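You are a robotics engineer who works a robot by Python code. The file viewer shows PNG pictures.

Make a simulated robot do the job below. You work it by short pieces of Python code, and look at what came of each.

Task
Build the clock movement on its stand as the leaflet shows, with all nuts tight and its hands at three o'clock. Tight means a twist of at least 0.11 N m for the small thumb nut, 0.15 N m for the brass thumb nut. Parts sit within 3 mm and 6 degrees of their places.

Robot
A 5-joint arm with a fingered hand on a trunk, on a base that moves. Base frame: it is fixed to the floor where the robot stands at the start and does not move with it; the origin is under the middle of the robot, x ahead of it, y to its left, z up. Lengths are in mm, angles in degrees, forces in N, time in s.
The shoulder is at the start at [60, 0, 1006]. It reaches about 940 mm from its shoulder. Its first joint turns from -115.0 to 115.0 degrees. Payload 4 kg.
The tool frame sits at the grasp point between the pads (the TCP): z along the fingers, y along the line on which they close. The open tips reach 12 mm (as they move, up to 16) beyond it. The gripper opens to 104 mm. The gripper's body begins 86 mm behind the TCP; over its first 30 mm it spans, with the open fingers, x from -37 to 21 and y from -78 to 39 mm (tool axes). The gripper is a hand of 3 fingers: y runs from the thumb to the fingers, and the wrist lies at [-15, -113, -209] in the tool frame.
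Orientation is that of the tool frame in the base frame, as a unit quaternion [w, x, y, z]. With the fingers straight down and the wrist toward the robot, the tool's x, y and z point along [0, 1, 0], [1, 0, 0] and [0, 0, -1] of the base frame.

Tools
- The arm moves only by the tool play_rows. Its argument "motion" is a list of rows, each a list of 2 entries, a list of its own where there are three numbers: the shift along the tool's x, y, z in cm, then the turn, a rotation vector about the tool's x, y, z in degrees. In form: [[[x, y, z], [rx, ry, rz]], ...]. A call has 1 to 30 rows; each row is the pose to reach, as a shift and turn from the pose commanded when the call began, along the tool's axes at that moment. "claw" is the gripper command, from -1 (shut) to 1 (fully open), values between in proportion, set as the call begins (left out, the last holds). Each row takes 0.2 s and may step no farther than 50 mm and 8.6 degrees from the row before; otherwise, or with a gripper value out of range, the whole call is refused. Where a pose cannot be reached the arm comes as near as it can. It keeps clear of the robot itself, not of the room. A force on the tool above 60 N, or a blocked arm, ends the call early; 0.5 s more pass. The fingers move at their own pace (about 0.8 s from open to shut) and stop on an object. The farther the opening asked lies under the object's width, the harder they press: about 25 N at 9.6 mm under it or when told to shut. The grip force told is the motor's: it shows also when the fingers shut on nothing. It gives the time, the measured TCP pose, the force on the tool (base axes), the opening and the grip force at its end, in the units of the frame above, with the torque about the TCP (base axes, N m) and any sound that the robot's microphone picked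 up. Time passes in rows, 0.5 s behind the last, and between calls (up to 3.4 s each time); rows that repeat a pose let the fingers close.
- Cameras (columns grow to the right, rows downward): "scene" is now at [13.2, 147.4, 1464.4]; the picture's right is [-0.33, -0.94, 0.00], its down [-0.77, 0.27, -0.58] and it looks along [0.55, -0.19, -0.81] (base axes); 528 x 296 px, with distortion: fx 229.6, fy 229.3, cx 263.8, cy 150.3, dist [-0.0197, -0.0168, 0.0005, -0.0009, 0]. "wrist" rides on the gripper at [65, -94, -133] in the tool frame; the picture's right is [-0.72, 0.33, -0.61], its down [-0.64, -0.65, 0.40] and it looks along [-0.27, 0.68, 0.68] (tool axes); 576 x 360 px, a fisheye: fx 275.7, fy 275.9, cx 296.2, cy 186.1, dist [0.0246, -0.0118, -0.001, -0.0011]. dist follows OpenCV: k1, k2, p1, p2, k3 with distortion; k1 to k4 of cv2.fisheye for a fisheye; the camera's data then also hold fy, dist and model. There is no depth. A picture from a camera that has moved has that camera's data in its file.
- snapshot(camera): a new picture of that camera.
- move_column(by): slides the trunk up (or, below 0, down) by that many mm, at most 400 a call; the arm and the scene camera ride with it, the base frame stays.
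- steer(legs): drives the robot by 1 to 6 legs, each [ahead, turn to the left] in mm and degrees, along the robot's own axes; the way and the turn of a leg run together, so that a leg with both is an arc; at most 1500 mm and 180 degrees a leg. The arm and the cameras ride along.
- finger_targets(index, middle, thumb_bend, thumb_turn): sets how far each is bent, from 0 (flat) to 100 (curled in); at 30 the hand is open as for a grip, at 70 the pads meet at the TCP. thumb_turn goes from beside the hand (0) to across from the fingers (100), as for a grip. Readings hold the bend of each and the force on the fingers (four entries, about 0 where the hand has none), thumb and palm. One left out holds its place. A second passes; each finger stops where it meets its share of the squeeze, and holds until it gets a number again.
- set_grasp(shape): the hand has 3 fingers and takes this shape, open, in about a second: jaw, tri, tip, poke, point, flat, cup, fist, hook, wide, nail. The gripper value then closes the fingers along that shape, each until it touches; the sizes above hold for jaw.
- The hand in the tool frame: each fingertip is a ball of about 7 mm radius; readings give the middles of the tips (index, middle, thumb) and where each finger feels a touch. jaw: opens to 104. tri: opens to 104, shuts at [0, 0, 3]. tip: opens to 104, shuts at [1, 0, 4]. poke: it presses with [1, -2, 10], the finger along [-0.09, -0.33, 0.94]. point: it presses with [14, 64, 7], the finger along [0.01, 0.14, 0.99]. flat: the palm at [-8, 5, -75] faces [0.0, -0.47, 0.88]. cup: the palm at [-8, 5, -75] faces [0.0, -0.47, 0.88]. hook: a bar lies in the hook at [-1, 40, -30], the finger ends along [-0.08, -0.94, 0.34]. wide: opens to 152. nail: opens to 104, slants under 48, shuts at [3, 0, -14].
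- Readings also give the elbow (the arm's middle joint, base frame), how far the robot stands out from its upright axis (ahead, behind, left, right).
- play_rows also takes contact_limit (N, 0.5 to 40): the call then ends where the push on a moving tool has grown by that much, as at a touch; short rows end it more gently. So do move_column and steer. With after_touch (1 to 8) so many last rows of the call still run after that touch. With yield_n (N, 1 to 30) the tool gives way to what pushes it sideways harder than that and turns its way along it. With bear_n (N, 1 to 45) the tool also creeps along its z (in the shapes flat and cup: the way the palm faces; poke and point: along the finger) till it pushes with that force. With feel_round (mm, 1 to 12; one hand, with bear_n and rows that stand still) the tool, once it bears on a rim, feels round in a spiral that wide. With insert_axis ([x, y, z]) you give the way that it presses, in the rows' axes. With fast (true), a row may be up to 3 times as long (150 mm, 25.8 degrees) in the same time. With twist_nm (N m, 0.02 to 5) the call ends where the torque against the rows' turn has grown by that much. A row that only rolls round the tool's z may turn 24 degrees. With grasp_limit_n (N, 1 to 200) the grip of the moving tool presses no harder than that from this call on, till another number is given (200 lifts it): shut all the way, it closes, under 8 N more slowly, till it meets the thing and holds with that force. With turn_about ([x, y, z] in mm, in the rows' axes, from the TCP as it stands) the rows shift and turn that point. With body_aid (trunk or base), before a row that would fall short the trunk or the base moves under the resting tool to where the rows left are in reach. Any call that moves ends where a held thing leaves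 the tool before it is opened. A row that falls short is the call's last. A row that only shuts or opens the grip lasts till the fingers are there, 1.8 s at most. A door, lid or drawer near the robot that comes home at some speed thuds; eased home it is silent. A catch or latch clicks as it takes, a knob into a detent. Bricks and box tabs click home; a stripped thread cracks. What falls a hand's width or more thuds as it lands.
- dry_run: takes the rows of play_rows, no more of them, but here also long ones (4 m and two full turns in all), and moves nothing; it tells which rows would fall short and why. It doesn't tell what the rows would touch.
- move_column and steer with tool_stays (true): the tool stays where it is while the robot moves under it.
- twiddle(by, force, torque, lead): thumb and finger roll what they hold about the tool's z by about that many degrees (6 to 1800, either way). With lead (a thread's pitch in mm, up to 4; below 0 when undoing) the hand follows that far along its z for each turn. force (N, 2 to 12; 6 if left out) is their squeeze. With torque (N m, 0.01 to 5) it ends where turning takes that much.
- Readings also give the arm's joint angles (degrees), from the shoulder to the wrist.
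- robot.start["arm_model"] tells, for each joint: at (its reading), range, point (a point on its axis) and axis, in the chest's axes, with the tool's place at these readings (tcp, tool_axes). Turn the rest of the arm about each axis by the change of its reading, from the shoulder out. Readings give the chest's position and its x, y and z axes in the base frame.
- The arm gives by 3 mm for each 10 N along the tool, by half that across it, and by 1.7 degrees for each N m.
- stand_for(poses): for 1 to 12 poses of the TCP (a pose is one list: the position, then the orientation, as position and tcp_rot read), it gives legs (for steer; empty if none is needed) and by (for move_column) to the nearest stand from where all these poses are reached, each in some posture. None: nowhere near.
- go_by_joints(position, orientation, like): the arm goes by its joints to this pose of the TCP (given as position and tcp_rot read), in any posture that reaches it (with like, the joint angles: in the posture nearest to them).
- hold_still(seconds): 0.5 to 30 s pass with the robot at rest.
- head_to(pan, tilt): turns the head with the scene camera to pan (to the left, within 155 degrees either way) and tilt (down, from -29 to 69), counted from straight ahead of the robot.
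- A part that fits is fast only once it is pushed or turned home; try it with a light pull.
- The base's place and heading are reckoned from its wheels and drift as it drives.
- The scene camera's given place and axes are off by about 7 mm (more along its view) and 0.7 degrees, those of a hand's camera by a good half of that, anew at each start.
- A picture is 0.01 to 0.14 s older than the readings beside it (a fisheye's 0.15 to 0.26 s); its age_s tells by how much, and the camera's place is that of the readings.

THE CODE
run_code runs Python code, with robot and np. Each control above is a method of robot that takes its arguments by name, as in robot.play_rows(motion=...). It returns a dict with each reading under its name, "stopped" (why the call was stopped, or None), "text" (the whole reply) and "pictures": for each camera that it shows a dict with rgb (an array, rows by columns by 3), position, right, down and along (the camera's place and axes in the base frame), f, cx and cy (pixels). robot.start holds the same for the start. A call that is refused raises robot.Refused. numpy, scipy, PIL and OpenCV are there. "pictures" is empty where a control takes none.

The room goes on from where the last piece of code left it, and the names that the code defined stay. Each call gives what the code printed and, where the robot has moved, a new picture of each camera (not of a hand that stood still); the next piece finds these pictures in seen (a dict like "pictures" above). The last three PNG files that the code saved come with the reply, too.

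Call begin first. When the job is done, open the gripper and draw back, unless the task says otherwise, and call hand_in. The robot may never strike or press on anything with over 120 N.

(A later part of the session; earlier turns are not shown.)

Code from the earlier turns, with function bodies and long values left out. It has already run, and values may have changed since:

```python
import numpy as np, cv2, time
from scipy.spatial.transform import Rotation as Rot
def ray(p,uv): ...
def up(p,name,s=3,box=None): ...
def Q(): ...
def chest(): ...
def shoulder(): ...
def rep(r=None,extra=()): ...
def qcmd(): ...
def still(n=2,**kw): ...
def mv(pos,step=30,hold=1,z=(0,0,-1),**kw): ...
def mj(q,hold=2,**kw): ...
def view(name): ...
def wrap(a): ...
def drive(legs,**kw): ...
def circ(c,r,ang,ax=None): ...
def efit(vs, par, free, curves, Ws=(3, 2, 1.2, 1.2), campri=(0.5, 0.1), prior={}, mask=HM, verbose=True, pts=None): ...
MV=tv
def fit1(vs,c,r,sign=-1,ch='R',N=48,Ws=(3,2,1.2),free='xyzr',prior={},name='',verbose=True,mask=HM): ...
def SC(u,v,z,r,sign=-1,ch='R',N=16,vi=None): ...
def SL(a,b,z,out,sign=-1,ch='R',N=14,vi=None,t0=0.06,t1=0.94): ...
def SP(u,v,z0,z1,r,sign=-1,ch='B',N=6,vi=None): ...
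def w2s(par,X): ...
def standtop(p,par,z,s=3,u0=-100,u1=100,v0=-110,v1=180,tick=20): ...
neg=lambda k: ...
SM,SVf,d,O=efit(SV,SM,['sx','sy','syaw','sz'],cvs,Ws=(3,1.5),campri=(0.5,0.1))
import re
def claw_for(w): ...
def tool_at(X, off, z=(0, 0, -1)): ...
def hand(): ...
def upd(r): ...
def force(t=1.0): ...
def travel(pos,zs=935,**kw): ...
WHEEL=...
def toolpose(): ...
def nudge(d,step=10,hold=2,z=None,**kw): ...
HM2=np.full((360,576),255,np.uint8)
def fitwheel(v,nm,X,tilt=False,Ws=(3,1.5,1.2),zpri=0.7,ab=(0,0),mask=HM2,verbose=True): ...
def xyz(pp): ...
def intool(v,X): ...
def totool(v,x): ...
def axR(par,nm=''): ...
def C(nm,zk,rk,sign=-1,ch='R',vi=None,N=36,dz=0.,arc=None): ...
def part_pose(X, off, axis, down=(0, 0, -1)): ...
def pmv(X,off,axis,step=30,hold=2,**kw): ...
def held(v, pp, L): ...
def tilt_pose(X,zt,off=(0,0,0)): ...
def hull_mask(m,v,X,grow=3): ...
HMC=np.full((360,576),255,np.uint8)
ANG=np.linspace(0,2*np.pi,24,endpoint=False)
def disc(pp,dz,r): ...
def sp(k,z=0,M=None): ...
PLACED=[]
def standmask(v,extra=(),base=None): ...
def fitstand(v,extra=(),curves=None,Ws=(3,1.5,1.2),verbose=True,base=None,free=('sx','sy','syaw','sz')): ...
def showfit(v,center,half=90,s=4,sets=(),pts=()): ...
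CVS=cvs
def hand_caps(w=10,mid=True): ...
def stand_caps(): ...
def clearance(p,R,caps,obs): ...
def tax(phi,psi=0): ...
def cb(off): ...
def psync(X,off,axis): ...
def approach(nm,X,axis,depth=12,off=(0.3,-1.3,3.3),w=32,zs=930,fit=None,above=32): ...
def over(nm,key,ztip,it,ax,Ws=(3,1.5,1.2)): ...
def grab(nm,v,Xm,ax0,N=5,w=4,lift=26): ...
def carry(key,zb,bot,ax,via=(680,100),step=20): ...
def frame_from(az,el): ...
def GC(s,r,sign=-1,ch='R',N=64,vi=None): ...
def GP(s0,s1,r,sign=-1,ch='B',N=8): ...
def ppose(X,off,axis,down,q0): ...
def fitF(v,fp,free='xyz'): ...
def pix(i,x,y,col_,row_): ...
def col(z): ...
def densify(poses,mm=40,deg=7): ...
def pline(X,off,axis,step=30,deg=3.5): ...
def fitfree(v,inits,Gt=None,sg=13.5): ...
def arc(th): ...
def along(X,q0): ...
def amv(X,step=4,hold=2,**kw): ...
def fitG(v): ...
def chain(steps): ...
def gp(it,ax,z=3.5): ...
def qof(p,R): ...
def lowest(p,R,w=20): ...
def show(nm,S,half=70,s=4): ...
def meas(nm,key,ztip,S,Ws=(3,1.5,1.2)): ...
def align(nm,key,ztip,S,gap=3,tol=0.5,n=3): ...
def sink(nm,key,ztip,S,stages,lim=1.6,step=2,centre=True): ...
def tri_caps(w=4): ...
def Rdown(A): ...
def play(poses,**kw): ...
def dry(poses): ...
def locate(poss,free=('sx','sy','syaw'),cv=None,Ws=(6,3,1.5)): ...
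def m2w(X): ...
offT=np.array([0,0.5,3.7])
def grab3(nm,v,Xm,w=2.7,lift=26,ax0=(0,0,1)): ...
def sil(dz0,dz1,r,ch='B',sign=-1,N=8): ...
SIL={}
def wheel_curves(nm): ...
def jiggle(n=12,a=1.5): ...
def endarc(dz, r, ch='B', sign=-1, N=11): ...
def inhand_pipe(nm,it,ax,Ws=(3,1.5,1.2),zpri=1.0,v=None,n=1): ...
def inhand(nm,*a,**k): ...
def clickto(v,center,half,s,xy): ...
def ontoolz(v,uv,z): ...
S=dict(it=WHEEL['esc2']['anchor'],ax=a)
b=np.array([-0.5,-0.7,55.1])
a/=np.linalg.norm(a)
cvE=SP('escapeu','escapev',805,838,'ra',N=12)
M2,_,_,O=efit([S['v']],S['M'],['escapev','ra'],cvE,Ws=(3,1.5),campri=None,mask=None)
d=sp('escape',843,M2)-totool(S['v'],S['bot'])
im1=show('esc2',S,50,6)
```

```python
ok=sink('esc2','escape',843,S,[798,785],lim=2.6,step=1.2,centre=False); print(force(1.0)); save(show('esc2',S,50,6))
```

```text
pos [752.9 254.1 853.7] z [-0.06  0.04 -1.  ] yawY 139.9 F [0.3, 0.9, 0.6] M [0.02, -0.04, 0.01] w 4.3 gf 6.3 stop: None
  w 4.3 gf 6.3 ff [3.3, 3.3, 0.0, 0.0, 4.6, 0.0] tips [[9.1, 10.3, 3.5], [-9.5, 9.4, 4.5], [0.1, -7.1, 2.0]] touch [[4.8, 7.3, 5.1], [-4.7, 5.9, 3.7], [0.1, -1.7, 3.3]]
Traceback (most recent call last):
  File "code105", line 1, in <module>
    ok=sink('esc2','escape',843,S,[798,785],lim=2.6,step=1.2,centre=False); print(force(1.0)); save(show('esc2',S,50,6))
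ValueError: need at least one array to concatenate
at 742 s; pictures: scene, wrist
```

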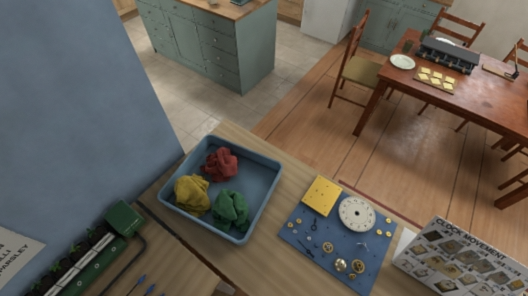

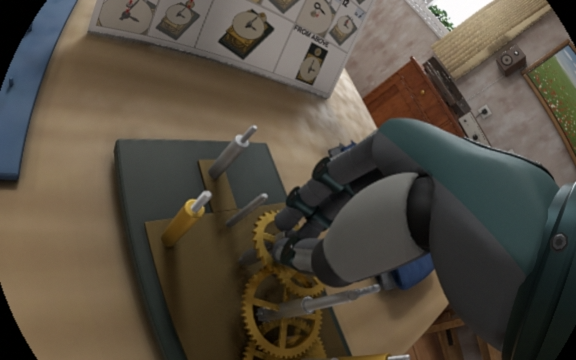

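```python
r=nudge([0,0,-14],step=1,hold=1,contact_limit=2.8); rep(); hand(); print(force(1.0),cb(b))
```

```text
extra: {'stopped in row 13': "the force on the tool changed by as much as was asked; the commanded pose now lies on the row's line, as far a"}
pos [752.  256.2 842.4] z [-0.06  0.04 -1.  ] yawY 139.9 F [0.5, -0.2, 2.0] M [0.03, -0.02, -0.08] w 4.4 gf 5.3 stop: stopped in row 13: the force on the tool changed by as much as was asked; the commanded pose now lies on the row's line, as far along as the tool got
  w 4.4 gf 5.3 ff [2.9, 2.5, 0.0, 0.0, 3.9, 0.1] tips [[7.9, 9.8, 4.2], [-8.3, 9.1, 2.8], [0.7, -7.3, 3.3]] touch [[5.4, 7.1, 3.2], [-5.1, 6.1, 2.6], [0.3, -2.0, 3.2]]
[-0.4   0.17  1.35] [752.8  256.14 787.37]
at 746 s; pictures: scene, wrist
```

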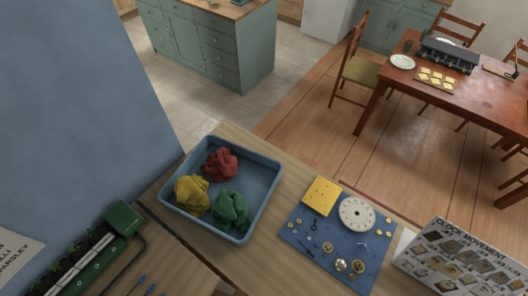

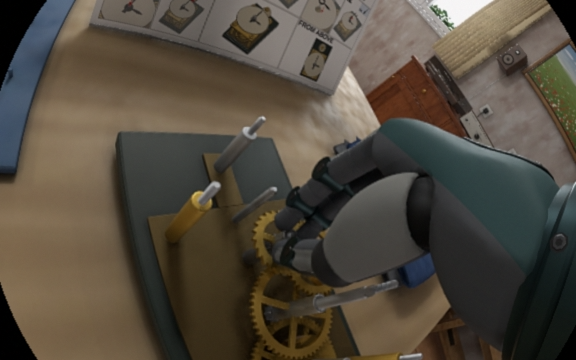

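```python
nudge([0,0,1],hold=0); still(3,claw=claw_for(10)); hand()
r=nudge([0,0,15],step=2,hold=0,contact_limit=3); r=nudge([0,0,75],step=10,hold=0,contact_limit=3.5); rep()
vs=[]
for pos in [(780,310,935),(760,350,935),(830,290,935)]: mv(pos,hold=3); vs.append(view())
PLACED.append(('escape',831,24))
ims=[]
for v in vs:
    M=fitstand(v); pq=fitwheel(v,'escape',sp('escape',841,M),zpri=3,mask=HMC); print(w2s(M,xyz(pq)),pq['z']-M['sz'])
    pp_,_=fit1([v],sp('anchor',842,M),2.6,-1,'L',16,(2,1.2),'xyr',verbose=False,mask=HMC); print('anchor tip',w2s(M,xyz(pp_)))
    ims.append(standtop(v,M,831+M['sz'],5,-45,45,10,105,tick=10))
save(np.hstack(ims))
```

```text
w 9.9 gf 0.1 ff [0.1, 0.0, 0.0, 0.0, 0.0, 0.1] tips [[9.4, 13.0, 3.7], [-8.3, 11.4, 4.5], [-0.1, -12.1, 3.3]] touch None
pos [752.  254.7 933.6] z [-0.05  0.04 -1.  ] yawY 139.8 F [0.4, 0.2, -0.5] M [0.01, 0.02, -0.04] w 10.0 gf 0.1 stop: None
sx=796.31±0.14 sy=264.74±0.12 syaw=189.20±0.07 sz=0.55±0.27 | n 84 med 0.25
x=750.92±0.18 y=256.04±0.24 z=841.19±0.94 | n 94 med 0.17
[-1.33 46.19] 840.6423928722462
anchor tip [-1.1  78.13]
sx=795.81±0.13 sy=265.87±0.12 syaw=189.22±0.07 sz=0.76±0.33 | n 84 med 0.24
x=750.52±0.09 y=257.12±0.09 z=841.80±0.87 | n 93 med 0.17
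[-1.38 46.11] 841.0395543568306
anchor tip [-1.12 78.21]
sx=795.22±0.10 sy=264.44±0.09 syaw=189.15±0.06 sz=-0.15±0.20 | n 101 med 0.18
x=749.43±0.38 y=255.89±0.34 z=840.27±1.02 | n 95 med 0.16
[-1.15 46.57] 840.4152035456133
anchor tip [-1.17 78.2 ]
at 757 s; pictures: scene, wrist, a.png
```

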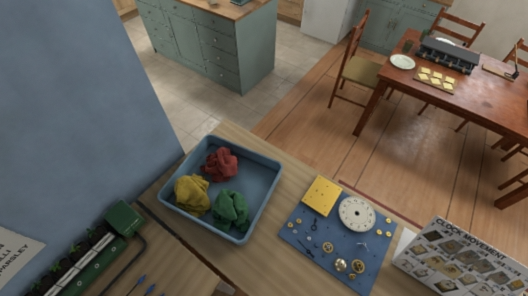

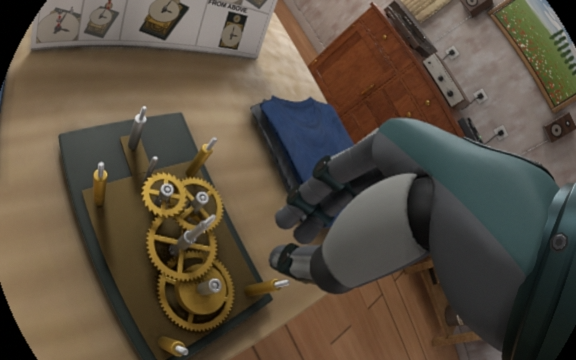

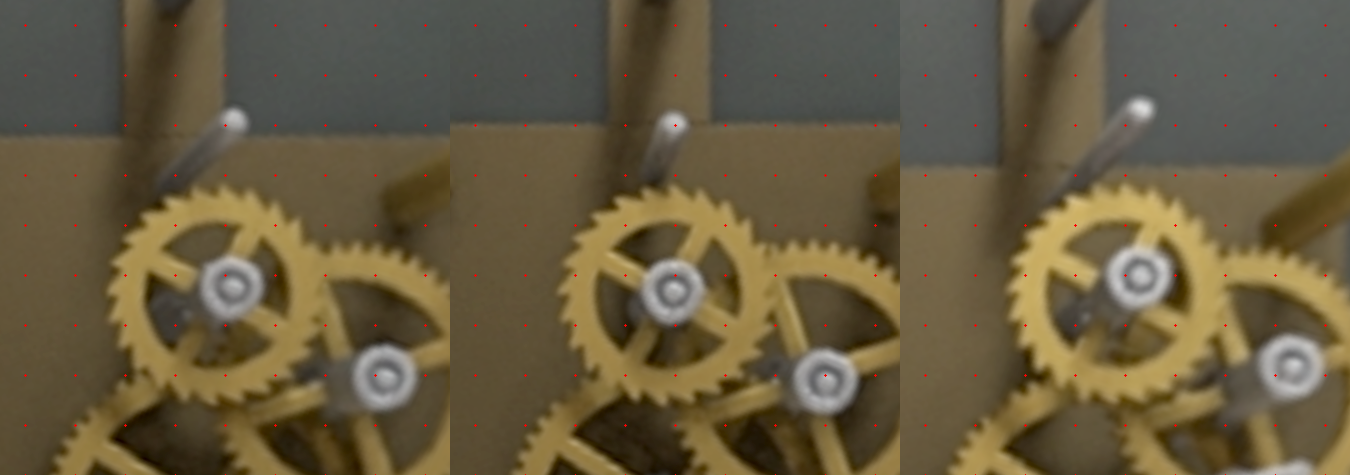

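```python
SM.update(escapeu=-1.3,escapev=46.2,anchoru=-1.2,anchorv=78.2)
lib28=r'''
def PL(p0,p1,dz,out,sign=-1,ch='B',N=9):
    # a straight edge in a part's own frame (x along the part's yaw)
    t=np.linspace(0,1,N)[:,None]; L=np.c_[np.array(p0)*(1-t)+np.array(p1)*t,np.full(N,dz)]; o=np.r_[out,0]*0.5
    def fn(par,p):
        M=axR(par)@Rot.from_rotvec([0,0,np.radians(par['yaw'])]).as_matrix(); X=xyz(par)+L@M.T; return X,X+M@o
    return (fn,sign,ch,None)
def anchor_arms(ch='B',sign=-1,t0=10):
    out=[]; al=np.radians(56.4)
    for s in (1,-1):
        d=np.array([np.cos(al),s*np.sin(al)]); n=np.array([-np.sin(al),s*np.cos(al)])
        out+=[PL(d*t0+n*5.5,d*28+n*5.5,-10,n,sign,ch),PL(d*t0+n*.3,d*24+n*.3,-10,-n,sign,ch)]
    return out
'''
open('lib28.py','w').write(lib28); exec(lib28)
cvA=[C('','z',5.93,-1,'B',None,20),C('','z',3.15,1,'L',None,20)]+anchor_arms('L')
pa,_,_,O=efit([MV[i] for i in (0,5)],dict(x=509.85,y=-34.47,z=823.6,yaw=3.2),['x','y','z','yaw'],cvA,Ws=(2,1.2),campri=None)
WHEEL['anchor']=dict(top=5.93,hole=3.15,rings=[],L=54,R=[(-10,31),(-54,7)])
mv((720,200,935))
v,Xm=approach('anchor',m2w([509.85,-34.47,823.6]),tax(0),depth=5,off=offT,w=20,zs=900); rep()
pa,_,_,O=efit([v],dict(x=Xm[0],y=Xm[1],z=Xm[2],yaw=3.4),['x','y','z','yaw'],cvA,Ws=(2,1.2),campri=None,prior={'z':.5},mask=HM2)
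save(showfit(v,Xm-[0,0,20],55,7,[(pa,cvA+sil(-20,-54,6),(255,0,0))]))
```

```text
x=509.83±0.27 y=-34.51±0.09 z=823.88±0.29 yaw=3.03±0.31 | n 152 med 0.22
  part [511.14 -38.6  823.65] d [ -1.37   0.69 -31.8 ]
  part [511.9  -38.84 823.7 ] d [-0.32 -0.55 -1.2 ]
  part [511.63 -38.52 823.58] d [-0.33  0.05  0.83]
pos [512.9 -37.9 821.6] z [ 0. -0. -1.] yawY -176.6 F [-0.1, 0.8, -0.7] M [-0.01, 0.04, -0.01] w 19.6 gf 0.0 stop: None
x=511.61±0.38 y=-38.51±0.25 z=823.56±0.49 yaw=4.95±0.98 | n 39 med 0.30
at 767 s; pictures: scene, wrist, a.png
```

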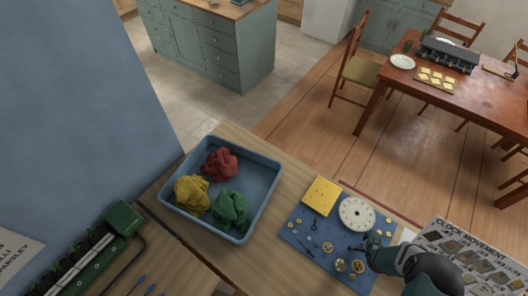

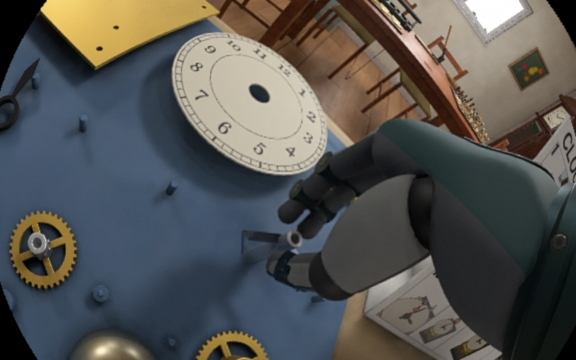

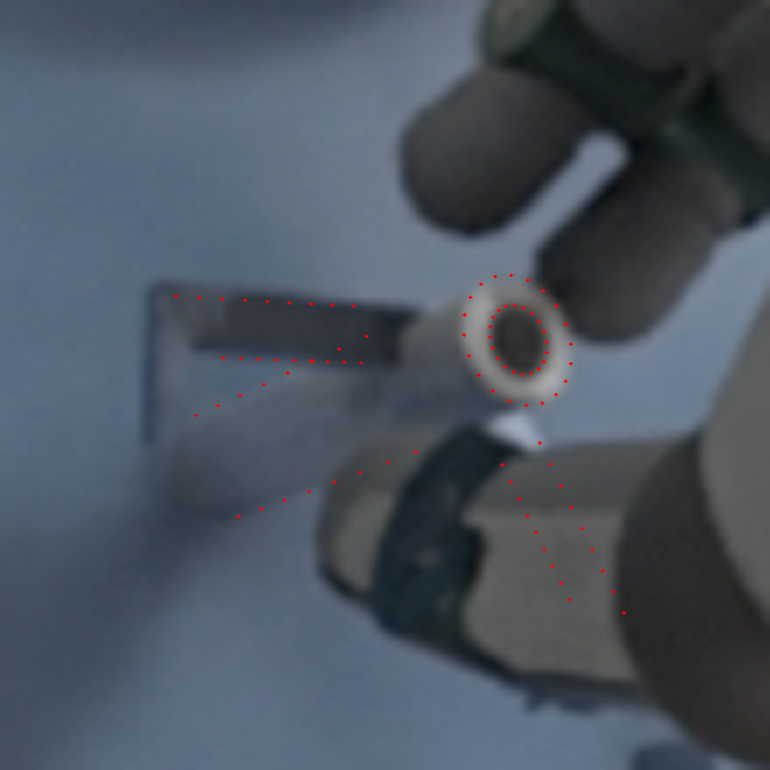

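```python
v0=v; it=intool(v,Xm); print(it); nudge([0,0,0.7],hold=1)
r=still(6,claw=claw_for(2.9),grasp_limit_n=12); hand(); v1=view()
r=nudge([0,0,26],step=3,hold=1,contact_limit=4); rep(); hand(); v2=view()
box=(230,205,320,285)
save(np.hstack([gain(up(x,None,6,box),1.6) for x in (v0,v1,v2)]))
```

```text
[-0.07  0.83 -2.13]
  w 4.9 gf 5.8 ff [3.2, 4.1, 0.1, 0.0, 4.0, 0.0] tips [[7.9, 9.2, 3.6], [-8.7, 6.8, 2.4], [-0.2, -9.3, 2.7]] touch [[4.1, 6.3, 4.8], [-4.7, 5.7, 3.9], [1.9, -4.6, 2.8]]
pos [512.2 -38.4 848.7] z [-0.  0. -1.] yawY -176.7 F [-0.1, -0.4, -0.4] M [-0.01, -0.03, 0.0] w 4.7 gf 4.0 stop: None
  w 4.7 gf 4.0 ff [1.9, 1.9, 0.0, 0.1, 2.6, 0.0] tips [[9.5, 8.9, 4.1], [-8.9, 6.9, 4.3], [-0.2, -9.3, 2.7]] touch [[5.0, 5.2, 4.5], [-3.8, 4.3, 4.8], [1.1, -4.0, 2.7]]
at 773 s; pictures: scene, wrist, a.png
```

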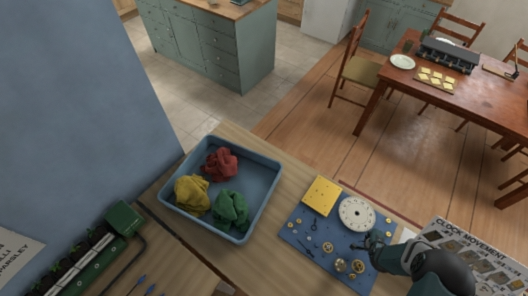

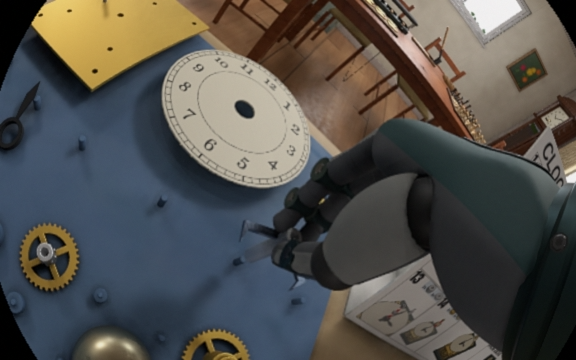

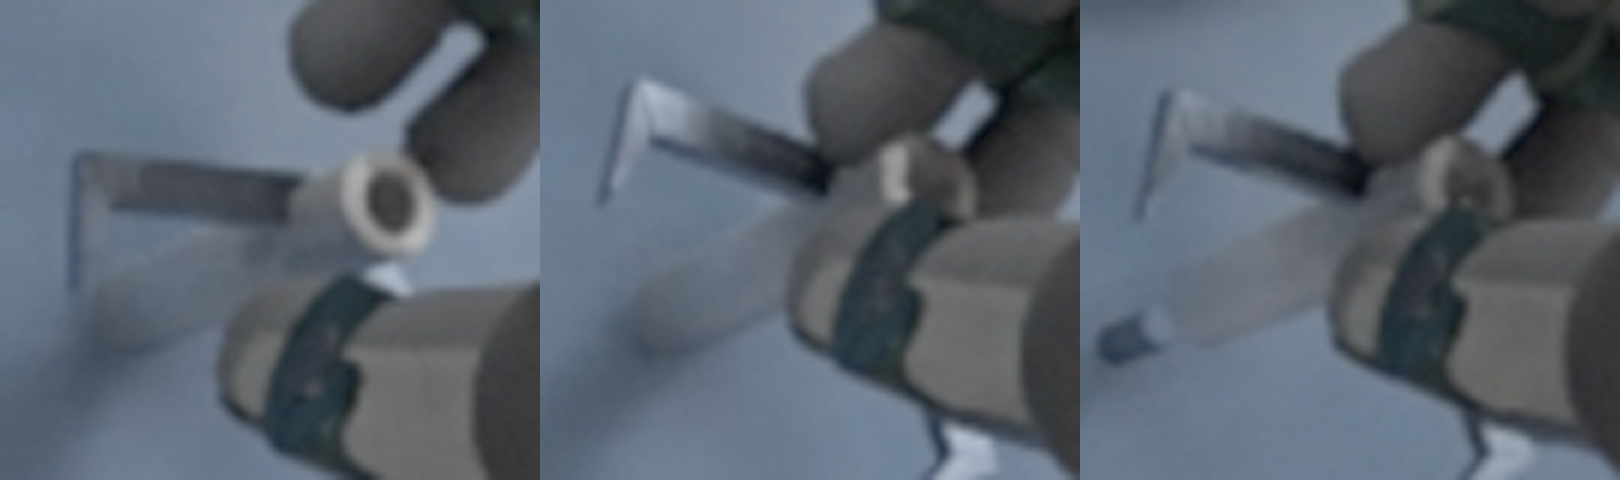

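```python
def corner_yaw(v,uv,it,ax):
    c=np.array(it)+np.array(ax)*10; r=ray(v,uv)[0]@v['tool'][1]; o=intool(v,v['position']); X=o+r*((c-o)@ax)/(r@ax)
    d=v['tool'][1]@(X-c); return np.degrees(np.arctan2(d[1],d[0]))+66.9,np.linalg.norm(X-c)
bx=lambda x,y:(230+(x+.5)/6-.5,205+(y+.5)/6-.5)
print(corner_yaw(v0,bx(76,153),it,np.array([0,0,1.])))
WHEEL['anc2']=dict(top=None,hole=0,rings=[],L=54,R=[(-10,31),(-54,7)],anchor=(0.5,1.2,-1.2)); SIL['anc2']=sil(-30,-53,6,N=10)+[endarc(-54,6)]
top=ontoolz(v2,bx(1462-1080,183),-1.2); b=ontoolz(v2,bx(1205-1080,302),52.8); a=(b-top)/np.linalg.norm(b-top); print(top,b)
yw,rr=corner_yaw(v2,bx(92,90),top,a); print(yw,rr); WHEEL['anc2']['anchor']=top
A_now=np.degrees(np.arctan2(v2['tool'][1][1,1],v2['tool'][1][0,1]))%360; A_t=A_now+(SM['syaw']-180-yw); print(A_now,A_t)
t=sp('anchor'); sh=t[:2]+425*np.array([np.cos(np.radians(A_t-180)),np.sin(np.radians(A_t-180))]); print(sh)
def base_for(sh,head): return np.array(sh[:2])-60*np.array([np.cos(np.radians(head)),np.sin(np.radians(head))])
def base_now():
    c,Cc=chest(); return c[:2],np.degrees(np.arctan2(Cc[1,0],Cc[0,0]))
bt=base_for(sh,105); b0,h0=base_now(); dv=bt-b0; hd=np.degrees(np.arctan2(dv[1],dv[0])); print(bt,hd,np.linalg.norm(dv))
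mv((530,-20,900),hold=0); mv((640,60,970))
drive([[0,wrap(hd-h0)]]); hand(); q=qcmd(); q[0]=-105; mj(q,hold=0)
drive([[np.linalg.norm(dv),0],[0,wrap(105-hd)]]); hand(); rep()
```

```text
(np.float64(3.3757549633257824), np.float64(30.838223217944908))
[ 1.12  2.63 -1.2 ] [ 0.88  1.55 52.8 ]
-7.521420621536151 29.506425987772843
183.28493171940363 200.16462344794155
[1118.18  397.41]
[1133.71  339.45] 86.56494292906504 379.0304458347554
base [1110.1, -39.2, 86.4] shoulder [1114.82   21.6  1382.79]
  w 5.0 gf 4.0 ff [1.9, 1.7, 0.0, 0.0, 2.4, 0.0] tips [[9.5, 8.9, 4.1], [-9.4, 7.1, 3.2], [-0.2, -9.3, 2.7]] touch [[4.8, 5.3, 3.7], [-3.9, 4.4, 4.0], [1.4, -4.3, 3.1]]
base [1139.6, 335.1, 105.9] shoulder [1121.7   391.4  1382.81]
  w 1.2 gf 0.5 ff [1.3, 1.1, 0.1, 0.1, 0.8, 0.0] tips [[9.5, 8.9, 4.1], [-9.6, 8.0, 3.6], [-0.2, -10.1, 2.5]] touch [[5.1, 4.9, 4.9], [-4.0, 5.5, 3.7], [0.9, -4.3, 3.1]]
pos [752.1 156.2 971.2] z [-0. -0. -1.] yawY -149.4 F [-0.5, 0.3, 0.0] M [0.02, 0.0, -0.02] w 1.2 gf 0.5 stop: None
at 786 s; pictures: scene, wrist
```

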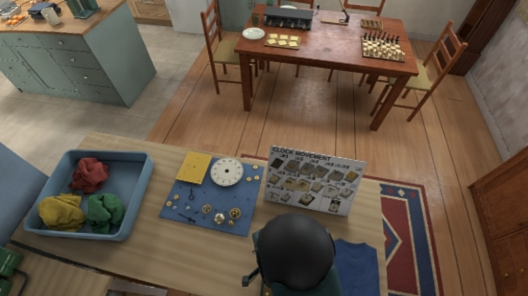

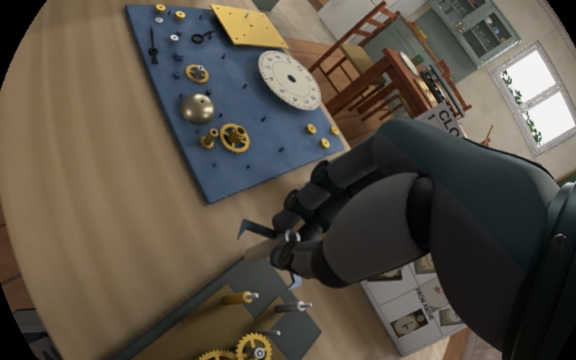

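```python
psync(cb(b)+[-15,40,-30],b,a); pmv(sp('anchor',868),b,a,step=20,hold=3); hand()
v=view(); m=standmask(v,[totool(v,top)+circ([0,0,-10],31,ANG),totool(v,b)+circ([0,0,0],8,ANG)])
M,_,_,O=efit([v],SM,['sx','sy','syaw'],CVS,Ws=(8,4,2,1.2),campri=None,prior={'syaw':1.},mask=m)
for k in ('sx','sy','syaw'): SM[k]=M[k]
S=dict(it=top,ax=a); meas('anc2','anchor',843,S)
def arm_fit(S,yaw0):
    pq=dict(S['pq'],yaw=yaw0); cv=anchor_arms('B',0,14)[2:]
    return pq,cv
pq,cv=arm_fit(S,9.3)
save(np.hstack([showfit(S['v'],xyz(pq)-[0,0,40],110,3,[(S['M'],CVS,(0,255,0))]),showfit(S['v'],xyz(pq)-[0,0,20],55,6,[(pq,wheel_curves('anc2')+anchor_arms(),(255,0,0))])]))
```

```text
w 1.2 gf 0.5 ff [1.2, 1.1, 0.0, 0.0, 0.8, 0.0] tips [[9.5, 8.9, 4.1], [-9.6, 8.0, 3.6], [-0.2, -10.1, 2.5]] touch [[4.4, 5.3, 3.8], [-3.7, 4.0, 3.8], [1.0, -4.6, 2.8]]
sx=797.72±0.14 sy=261.71±0.11 syaw=189.51±0.09 | n 56 med 0.19
Traceback (most recent call last):
  File "code111", line 5, in <module>
    S=dict(it=top,ax=a); meas('anc2','anchor',843,S)
                         ~~~~^^^^^^^^^^^^^^^^^^^^^^^
ValueError: need at least one array to concatenate
at 789 s; pictures: scene, wrist
```

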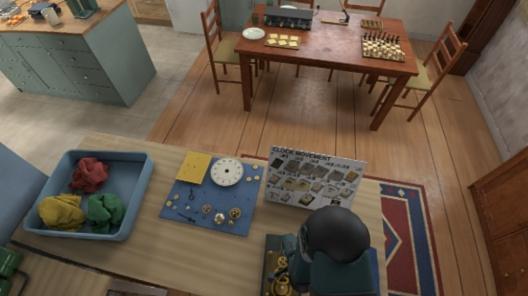

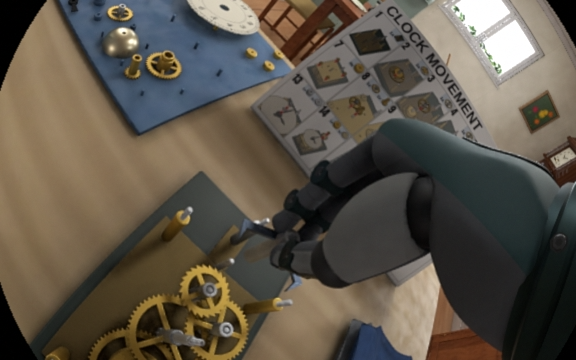

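```python
SIL['anc2']=sil(-30,-53,6,'R',0,N=10)+[endarc(-54,6,'R',0)]
S=dict(it=top,ax=a); meas('anc2','anchor',843,S)
pq=dict(S['pq'],yaw=9.5)
save(np.hstack([showfit(S['v'],xyz(pq)-[0,0,25],50,7),showfit(S['v'],xyz(pq)-[0,0,25],50,7,[(S['M'],CVS,(0,255,0)),(pq,wheel_curves('anc2')+anchor_arms(),(255,0,0))])]))
```

```text
Traceback (most recent call last):
  File "code112", line 2, in <module>
    S=dict(it=top,ax=a); meas('anc2','anchor',843,S)
                         ~~~~^^^^^^^^^^^^^^^^^^^^^^^
ValueError: need at least one array to concatenate
at 789 s; pictures: none, as the robot has not moved
```

```python
v=view(n=4); u=-v['tool'][1]@a; X=totool(v,top); pq=dict(x=X[0],y=X[1],z=X[2],a=np.degrees(u[0]),b=np.degrees(u[1]),yaw=9.5)
M=fitstand(v,[disc(pq,-10,31),disc(pq,-54,9)])
save(np.hstack([showfit(v,X-[0,0,25],50,7),showfit(v,X-[0,0,25],50,7,[(M,CVS,(0,255,0)),(pq,wheel_curves('anc2')+anchor_arms(),(255,0,0))])])); print(sp('anchor',843,M)-totool(v,b))
```

```text
sx=797.91±0.21 sy=261.75±0.11 syaw=189.53±0.08 sz=0.42±0.38 | n 59 med 0.16
[  2.08  -3.02 -24.66]
at 789 s; pictures: a.png
```

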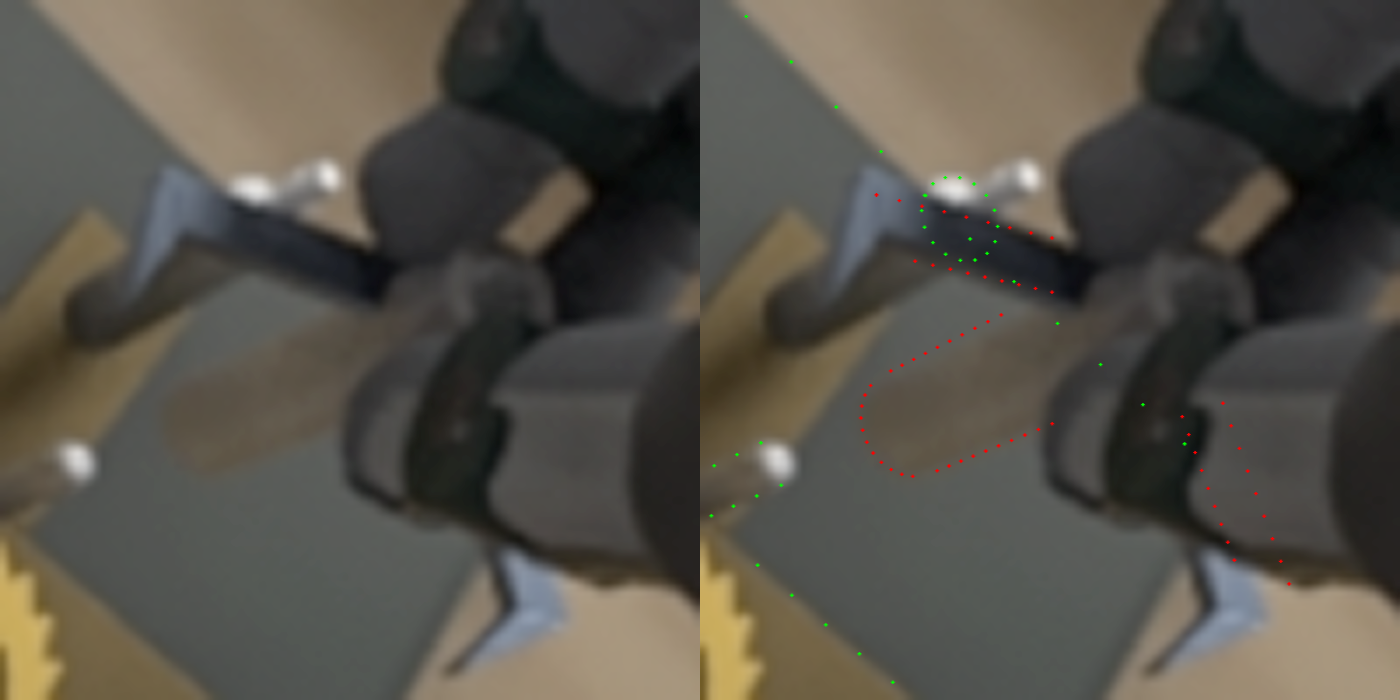

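```python
def yaw2(v,uvL,uvR):
    c=top+a*10; o=intool(v,v['position']); Xs=[]
    for uv in (uvL,uvR):
        r=ray(v,uv)[0]@v['tool'][1]; Xs.append(o+r*((c-o)@a)/(r@a))
    d=v['tool'][1]@(Xs[1]-Xs[0]); return np.degrees(np.arctan2(d[1],d[0]))-90,np.linalg.norm(d)
cen=X-[0,0,25]; uL=clickto(v,cen,50,7,(167,166)); uR=clickto(v,cen,50,7,(569,624))
print(yaw2(v,uL,uR),corner_yaw(v,uL,top,a),'target',M['syaw']-180); rep(); print(shoulder(),base_now())
```

```text
(np.float64(3.0361932766776505), np.float64(55.34367334143853)) (np.float64(4.758928938383171), np.float64(30.05821044774314)) target 9.531559423128726
pos [720.9 252.2 920.8] z [-0.02 -0.01 -1.  ] yawY -163.2 F [-0.3, -0.3, 0.1] M [-0.01, -0.01, -0.02] w 1.2 gf 0.5 stop: None
[1121.59  391.6  1382.8 ] (array([1137.7,  333.8]), np.float64(105.58023331571442))
at 789 s; pictures: none, as the robot has not moved
```

```python
drive([[48,0]]); psync(sp('anchor',868)+[2,-3,0],b,a); pmv(sp('anchor',853)+[2,-3,0],b,a,step=5,hold=3); hand()
def ameas():
    v=view(n=3); u=-v['tool'][1]@a; X=totool(v,top); pq=dict(x=X[0],y=X[1],z=X[2],a=np.degrees(u[0]),b=np.degrees(u[1]),yaw=9.5)
    M=fitstand(v,[disc(pq,-10,31),disc(pq,-54,9)],Ws=(5,3,1.5,1.2)); d=sp('anchor',843,M)-totool(v,b); print('d',d,'tilt',pq['a'],pq['b']); return v,pq,M,d
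v,pq,M,d=ameas(); X=xyz(pq); cen=X-[0,0,25]
print(yaw2(v,uL,uR))
save(np.hstack([showfit(v,cen,50,7),showfit(v,cen,50,7,[(M,CVS,(0,255,0)),(pq,wheel_curves('anc2')+anchor_arms(),(255,0,0))])]))
```

```text
base [1126.7, 378.5, 105.9] shoulder [1109.12  436.25 1383.42]
  w 1.2 gf 0.2 ff [1.2, 1.1, 0.0, 0.0, 0.8, 0.0] tips [[9.5, 8.9, 4.1], [-9.6, 8.0, 3.6], [-0.2, -10.1, 2.5]] touch [[5.0, 4.8, 3.8], [-3.7, 3.7, 3.6], [1.2, -3.8, 2.9]]
sx=797.42±0.13 sy=261.02±0.09 syaw=189.59±0.06 sz=0.14±0.23 | n 63 med 0.16
d [ -2.7    1.6  -10.19] tilt 0.018583544624138207 0.11123483507018228
(np.float64(10.012735243138309), np.float64(55.34367334143842))
at 793 s; pictures: scene, wrist, a.png
```

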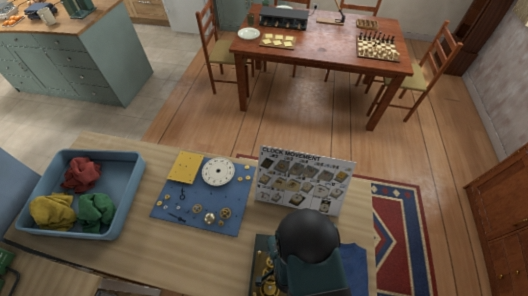

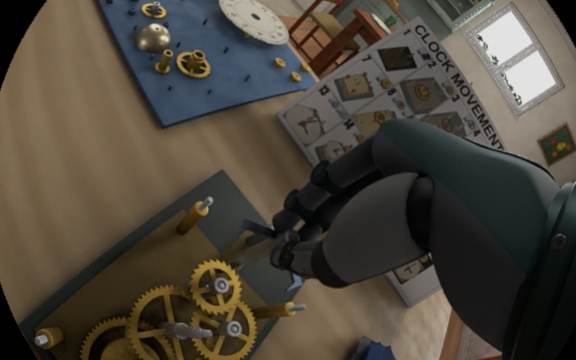

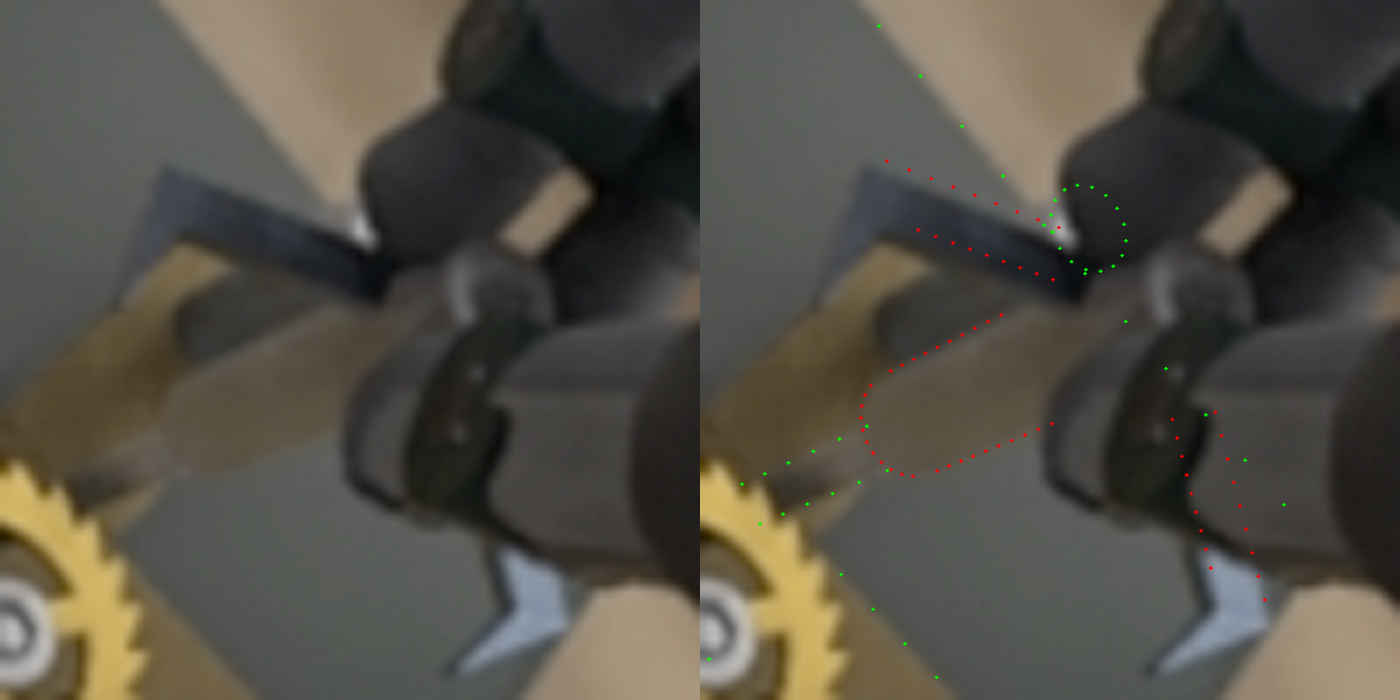

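```python
for k in range(3):
    pmv(cb(b)+d+[0,0,5],b,a,step=3,hold=2); v,pq,M,d=ameas()
    if np.hypot(*d[:2])<0.7: break
im1=showfit(v,xyz(pq)-[0,0,25],50,6,[(pq,wheel_curves('anc2'),(255,0,0))])
r=pmv(cb(b)+np.r_[0.5*d[:2],d[2]-9],b,a,step=1.2,hold=1,contact_limit=2.2); rep(); hand()
v,pq,M,d=ameas()
save(np.hstack([im1,showfit(v,xyz(pq)-[0,0,25],50,6,[(pq,wheel_curves('anc2'),(255,0,0))])]))
```

```text
sx=796.97±0.22 sy=261.34±0.11 syaw=189.50±0.08 sz=1.01±0.34 | n 55 med 0.17
d [ 0.1   0.59 -4.22] tilt 0.0395558220593069 0.008349709716052457
pos [723.8 248.5 888.2] z [-0.02 -0.01 -1.  ] yawY -156.4 F [-0.3, -0.5, -0.6] M [0.0, -0.03, -0.04] w 1.2 gf 0.7 stop: None
  w 1.2 gf 0.7 ff [1.1, 1.0, 0.0, 0.0, 0.8, 0.1] tips [[9.5, 8.9, 4.1], [-9.6, 8.0, 3.6], [-0.2, -10.1, 2.5]] touch [[4.6, 4.6, 5.4], [-4.0, 3.9, 4.5], [1.2, -4.2, 2.9]]
sx=798.30±0.23 sy=261.03±0.11 syaw=189.51±0.07 sz=0.10±0.34 | n 51 med 0.19
d [0.41 0.47 8.02] tilt 0.03955632339332337 0.008347335866647734
at 797 s; pictures: scene, wrist, a.png
```

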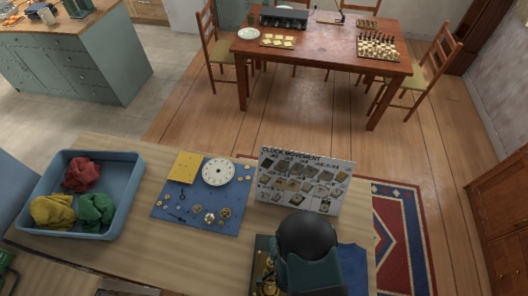

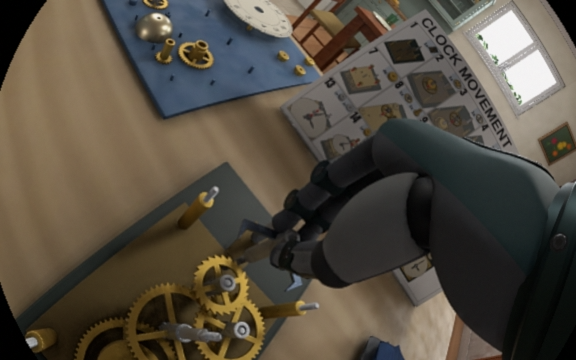

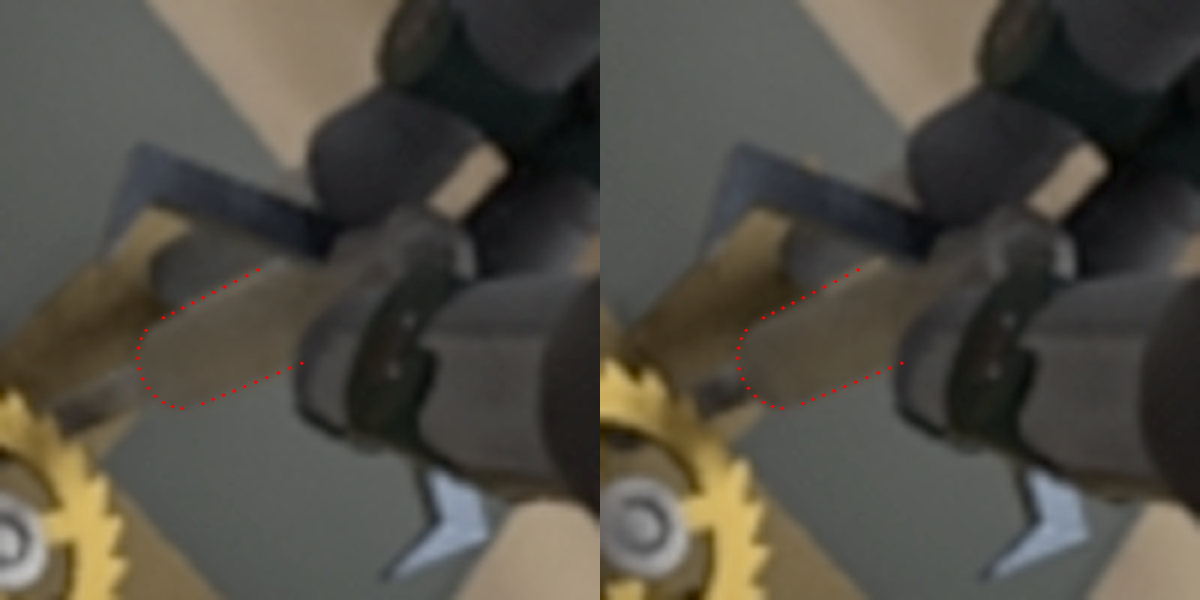

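```python
r=pmv(cb(b)+np.r_[d[:2]*.7,-40],b,a,step=2,hold=2,contact_limit=2.4); rep(); hand(); v,pq,M,d=ameas()
im1=showfit(v,xyz(pq)-[0,0,15],55,6)
if not r['stopped']:
    r=pmv(cb(b)+[0,0,d[2]-56-1],b,a,step=0.8,hold=1,contact_limit=2.2); rep(); hand(); v,pq,M,d=ameas(); print(843-d[2])
save(np.hstack([im1,showfit(v,xyz(pq)-[0,0,15],55,6)]))
```

```text
pos [722.9 248.  846.1] z [-0.02 -0.01 -1.  ] yawY -156.4 F [-1.2, -0.6, -0.4] M [0.0, 0.0, 0.01] w 1.1 gf 0.7 stop: None
  w 1.1 gf 0.7 ff [1.3, 1.2, 0.0, 0.0, 0.6, 0.0] tips [[8.9, 8.0, 4.7], [-9.6, 8.0, 3.6], [-0.2, -10.1, 2.5]] touch [[4.7, 5.3, 5.1], [-3.7, 4.6, 4.2], [1.1, -4.4, 2.8]]
sx=797.95±0.24 sy=260.90±0.11 syaw=189.59±0.08 sz=0.41±0.28 | n 40 med 0.17
d [ 0.38  0.32 49.39] tilt 0.039556941444724394 0.008344409906969363
  extra: {'stopped in row 7': "the force on the tool changed by as much as was asked; the commanded pose now lies on the row's line, as far a"}
pos [721.3 250.1 844.1] z [-0.02 -0.01 -1.  ] yawY -156.4 F [0.3, -0.8, 0.4] M [0.01, -0.02, -0.02] w 2.6 gf 0.1 stop: stopped in row 7: the force on the tool changed by as much as was asked; the commanded pose now lies on the row's line, as far along as the tool got
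  w 2.6 gf 0.1 ff [1.6, 1.2, 0.0, 0.0, 2.2, 0.0] tips [[8.0, 8.8, 3.9], [-9.6, 8.0, 3.6], [-0.2, -10.1, 2.5]] touch [[5.3, 6.0, 4.4], [-4.0, 3.9, 4.5], [1.9, -10.0, 9.0]]
sx=796.86±0.29 sy=261.28±0.13 syaw=189.58±0.08 sz=1.16±0.36 | n 42 med 0.25
d [ 0.09 -0.33 52.82] tilt 0.039556941815945657 0.00834440814953963
790.1846542808054
at 804 s; pictures: scene, wrist, a.png
```

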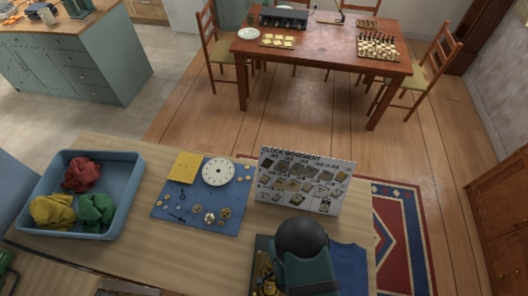

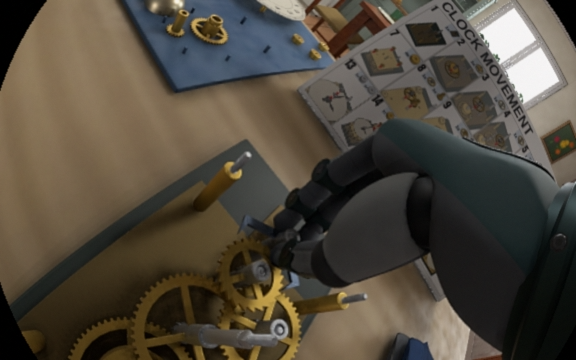

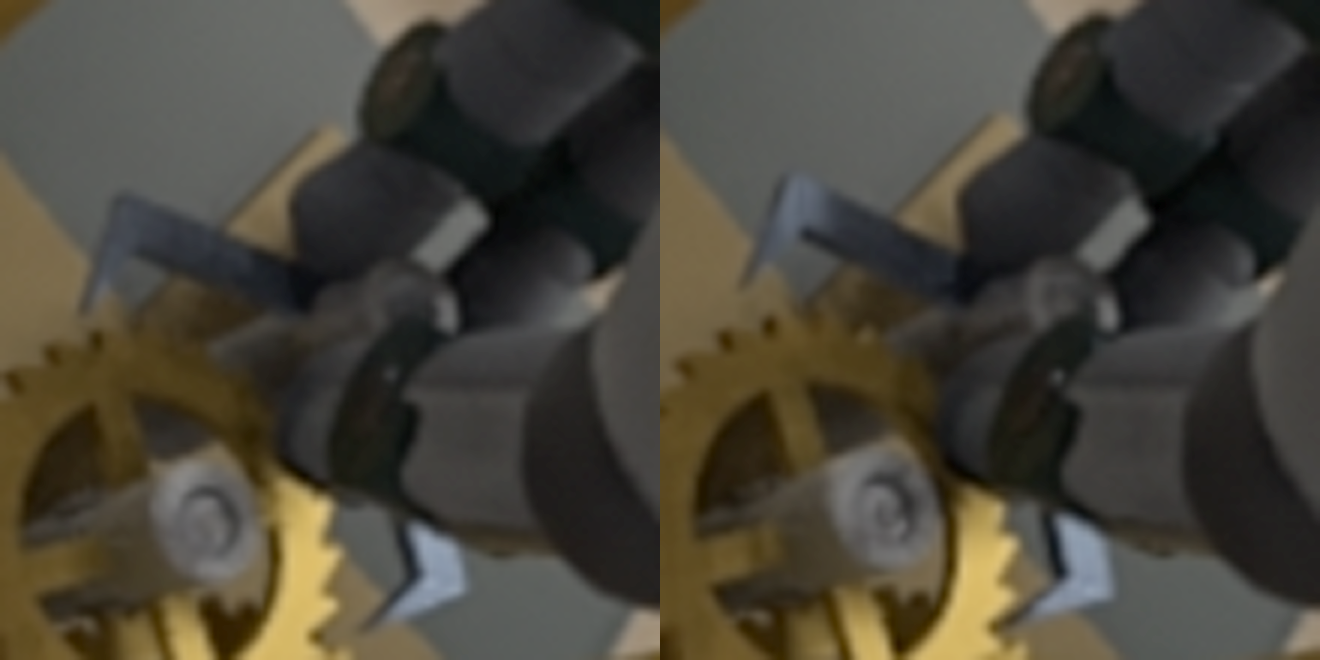

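```python
import os,glob
fs=sorted(glob.glob('/workdir/runs/start0/lib*.py'),key=lambda f:int(re.findall(r'lib(\d*)',f)[0] or 0))
print([(os.path.basename(f),os.path.getsize(f)) for f in fs])
tot=''
for f in fs: tot+='#'+os.path.basename(f)+'\n'+open(f).read()
print(len(tot)); open('/workdir/runs/start0/all.txt','w').write(tot)
print(tot.count('\n'))
```

```text
[('lib.py', 2749), ('lib2.py', 815), ('lib3.py', 1947), ('lib4.py', 1162), ('lib5.py', 941), ('lib6.py', 945), ('lib7.py', 1247), ('lib8.py', 1744), ('lib9.py', 1522), ('lib10.py', 693), ('lib11.py', 4773), ('lib12.py', 1341), ('lib13.py', 2018), ('lib14.py', 1131), ('lib15.py', 1880), ('lib16.py', 629), ('lib17.py', 1827), ('lib18.py', 1320), ('lib19.py', 1323), ('lib20.py', 827), ('lib21.py', 1087), ('lib22.py', 1556), ('lib23.py', 640), ('lib24.py', 822), ('lib25.py', 721), ('lib26.py', 624), ('lib27.py', 1284), ('lib28.py', 668)]
38505
765
at 804 s; pictures: none, as the robot has not moved
```

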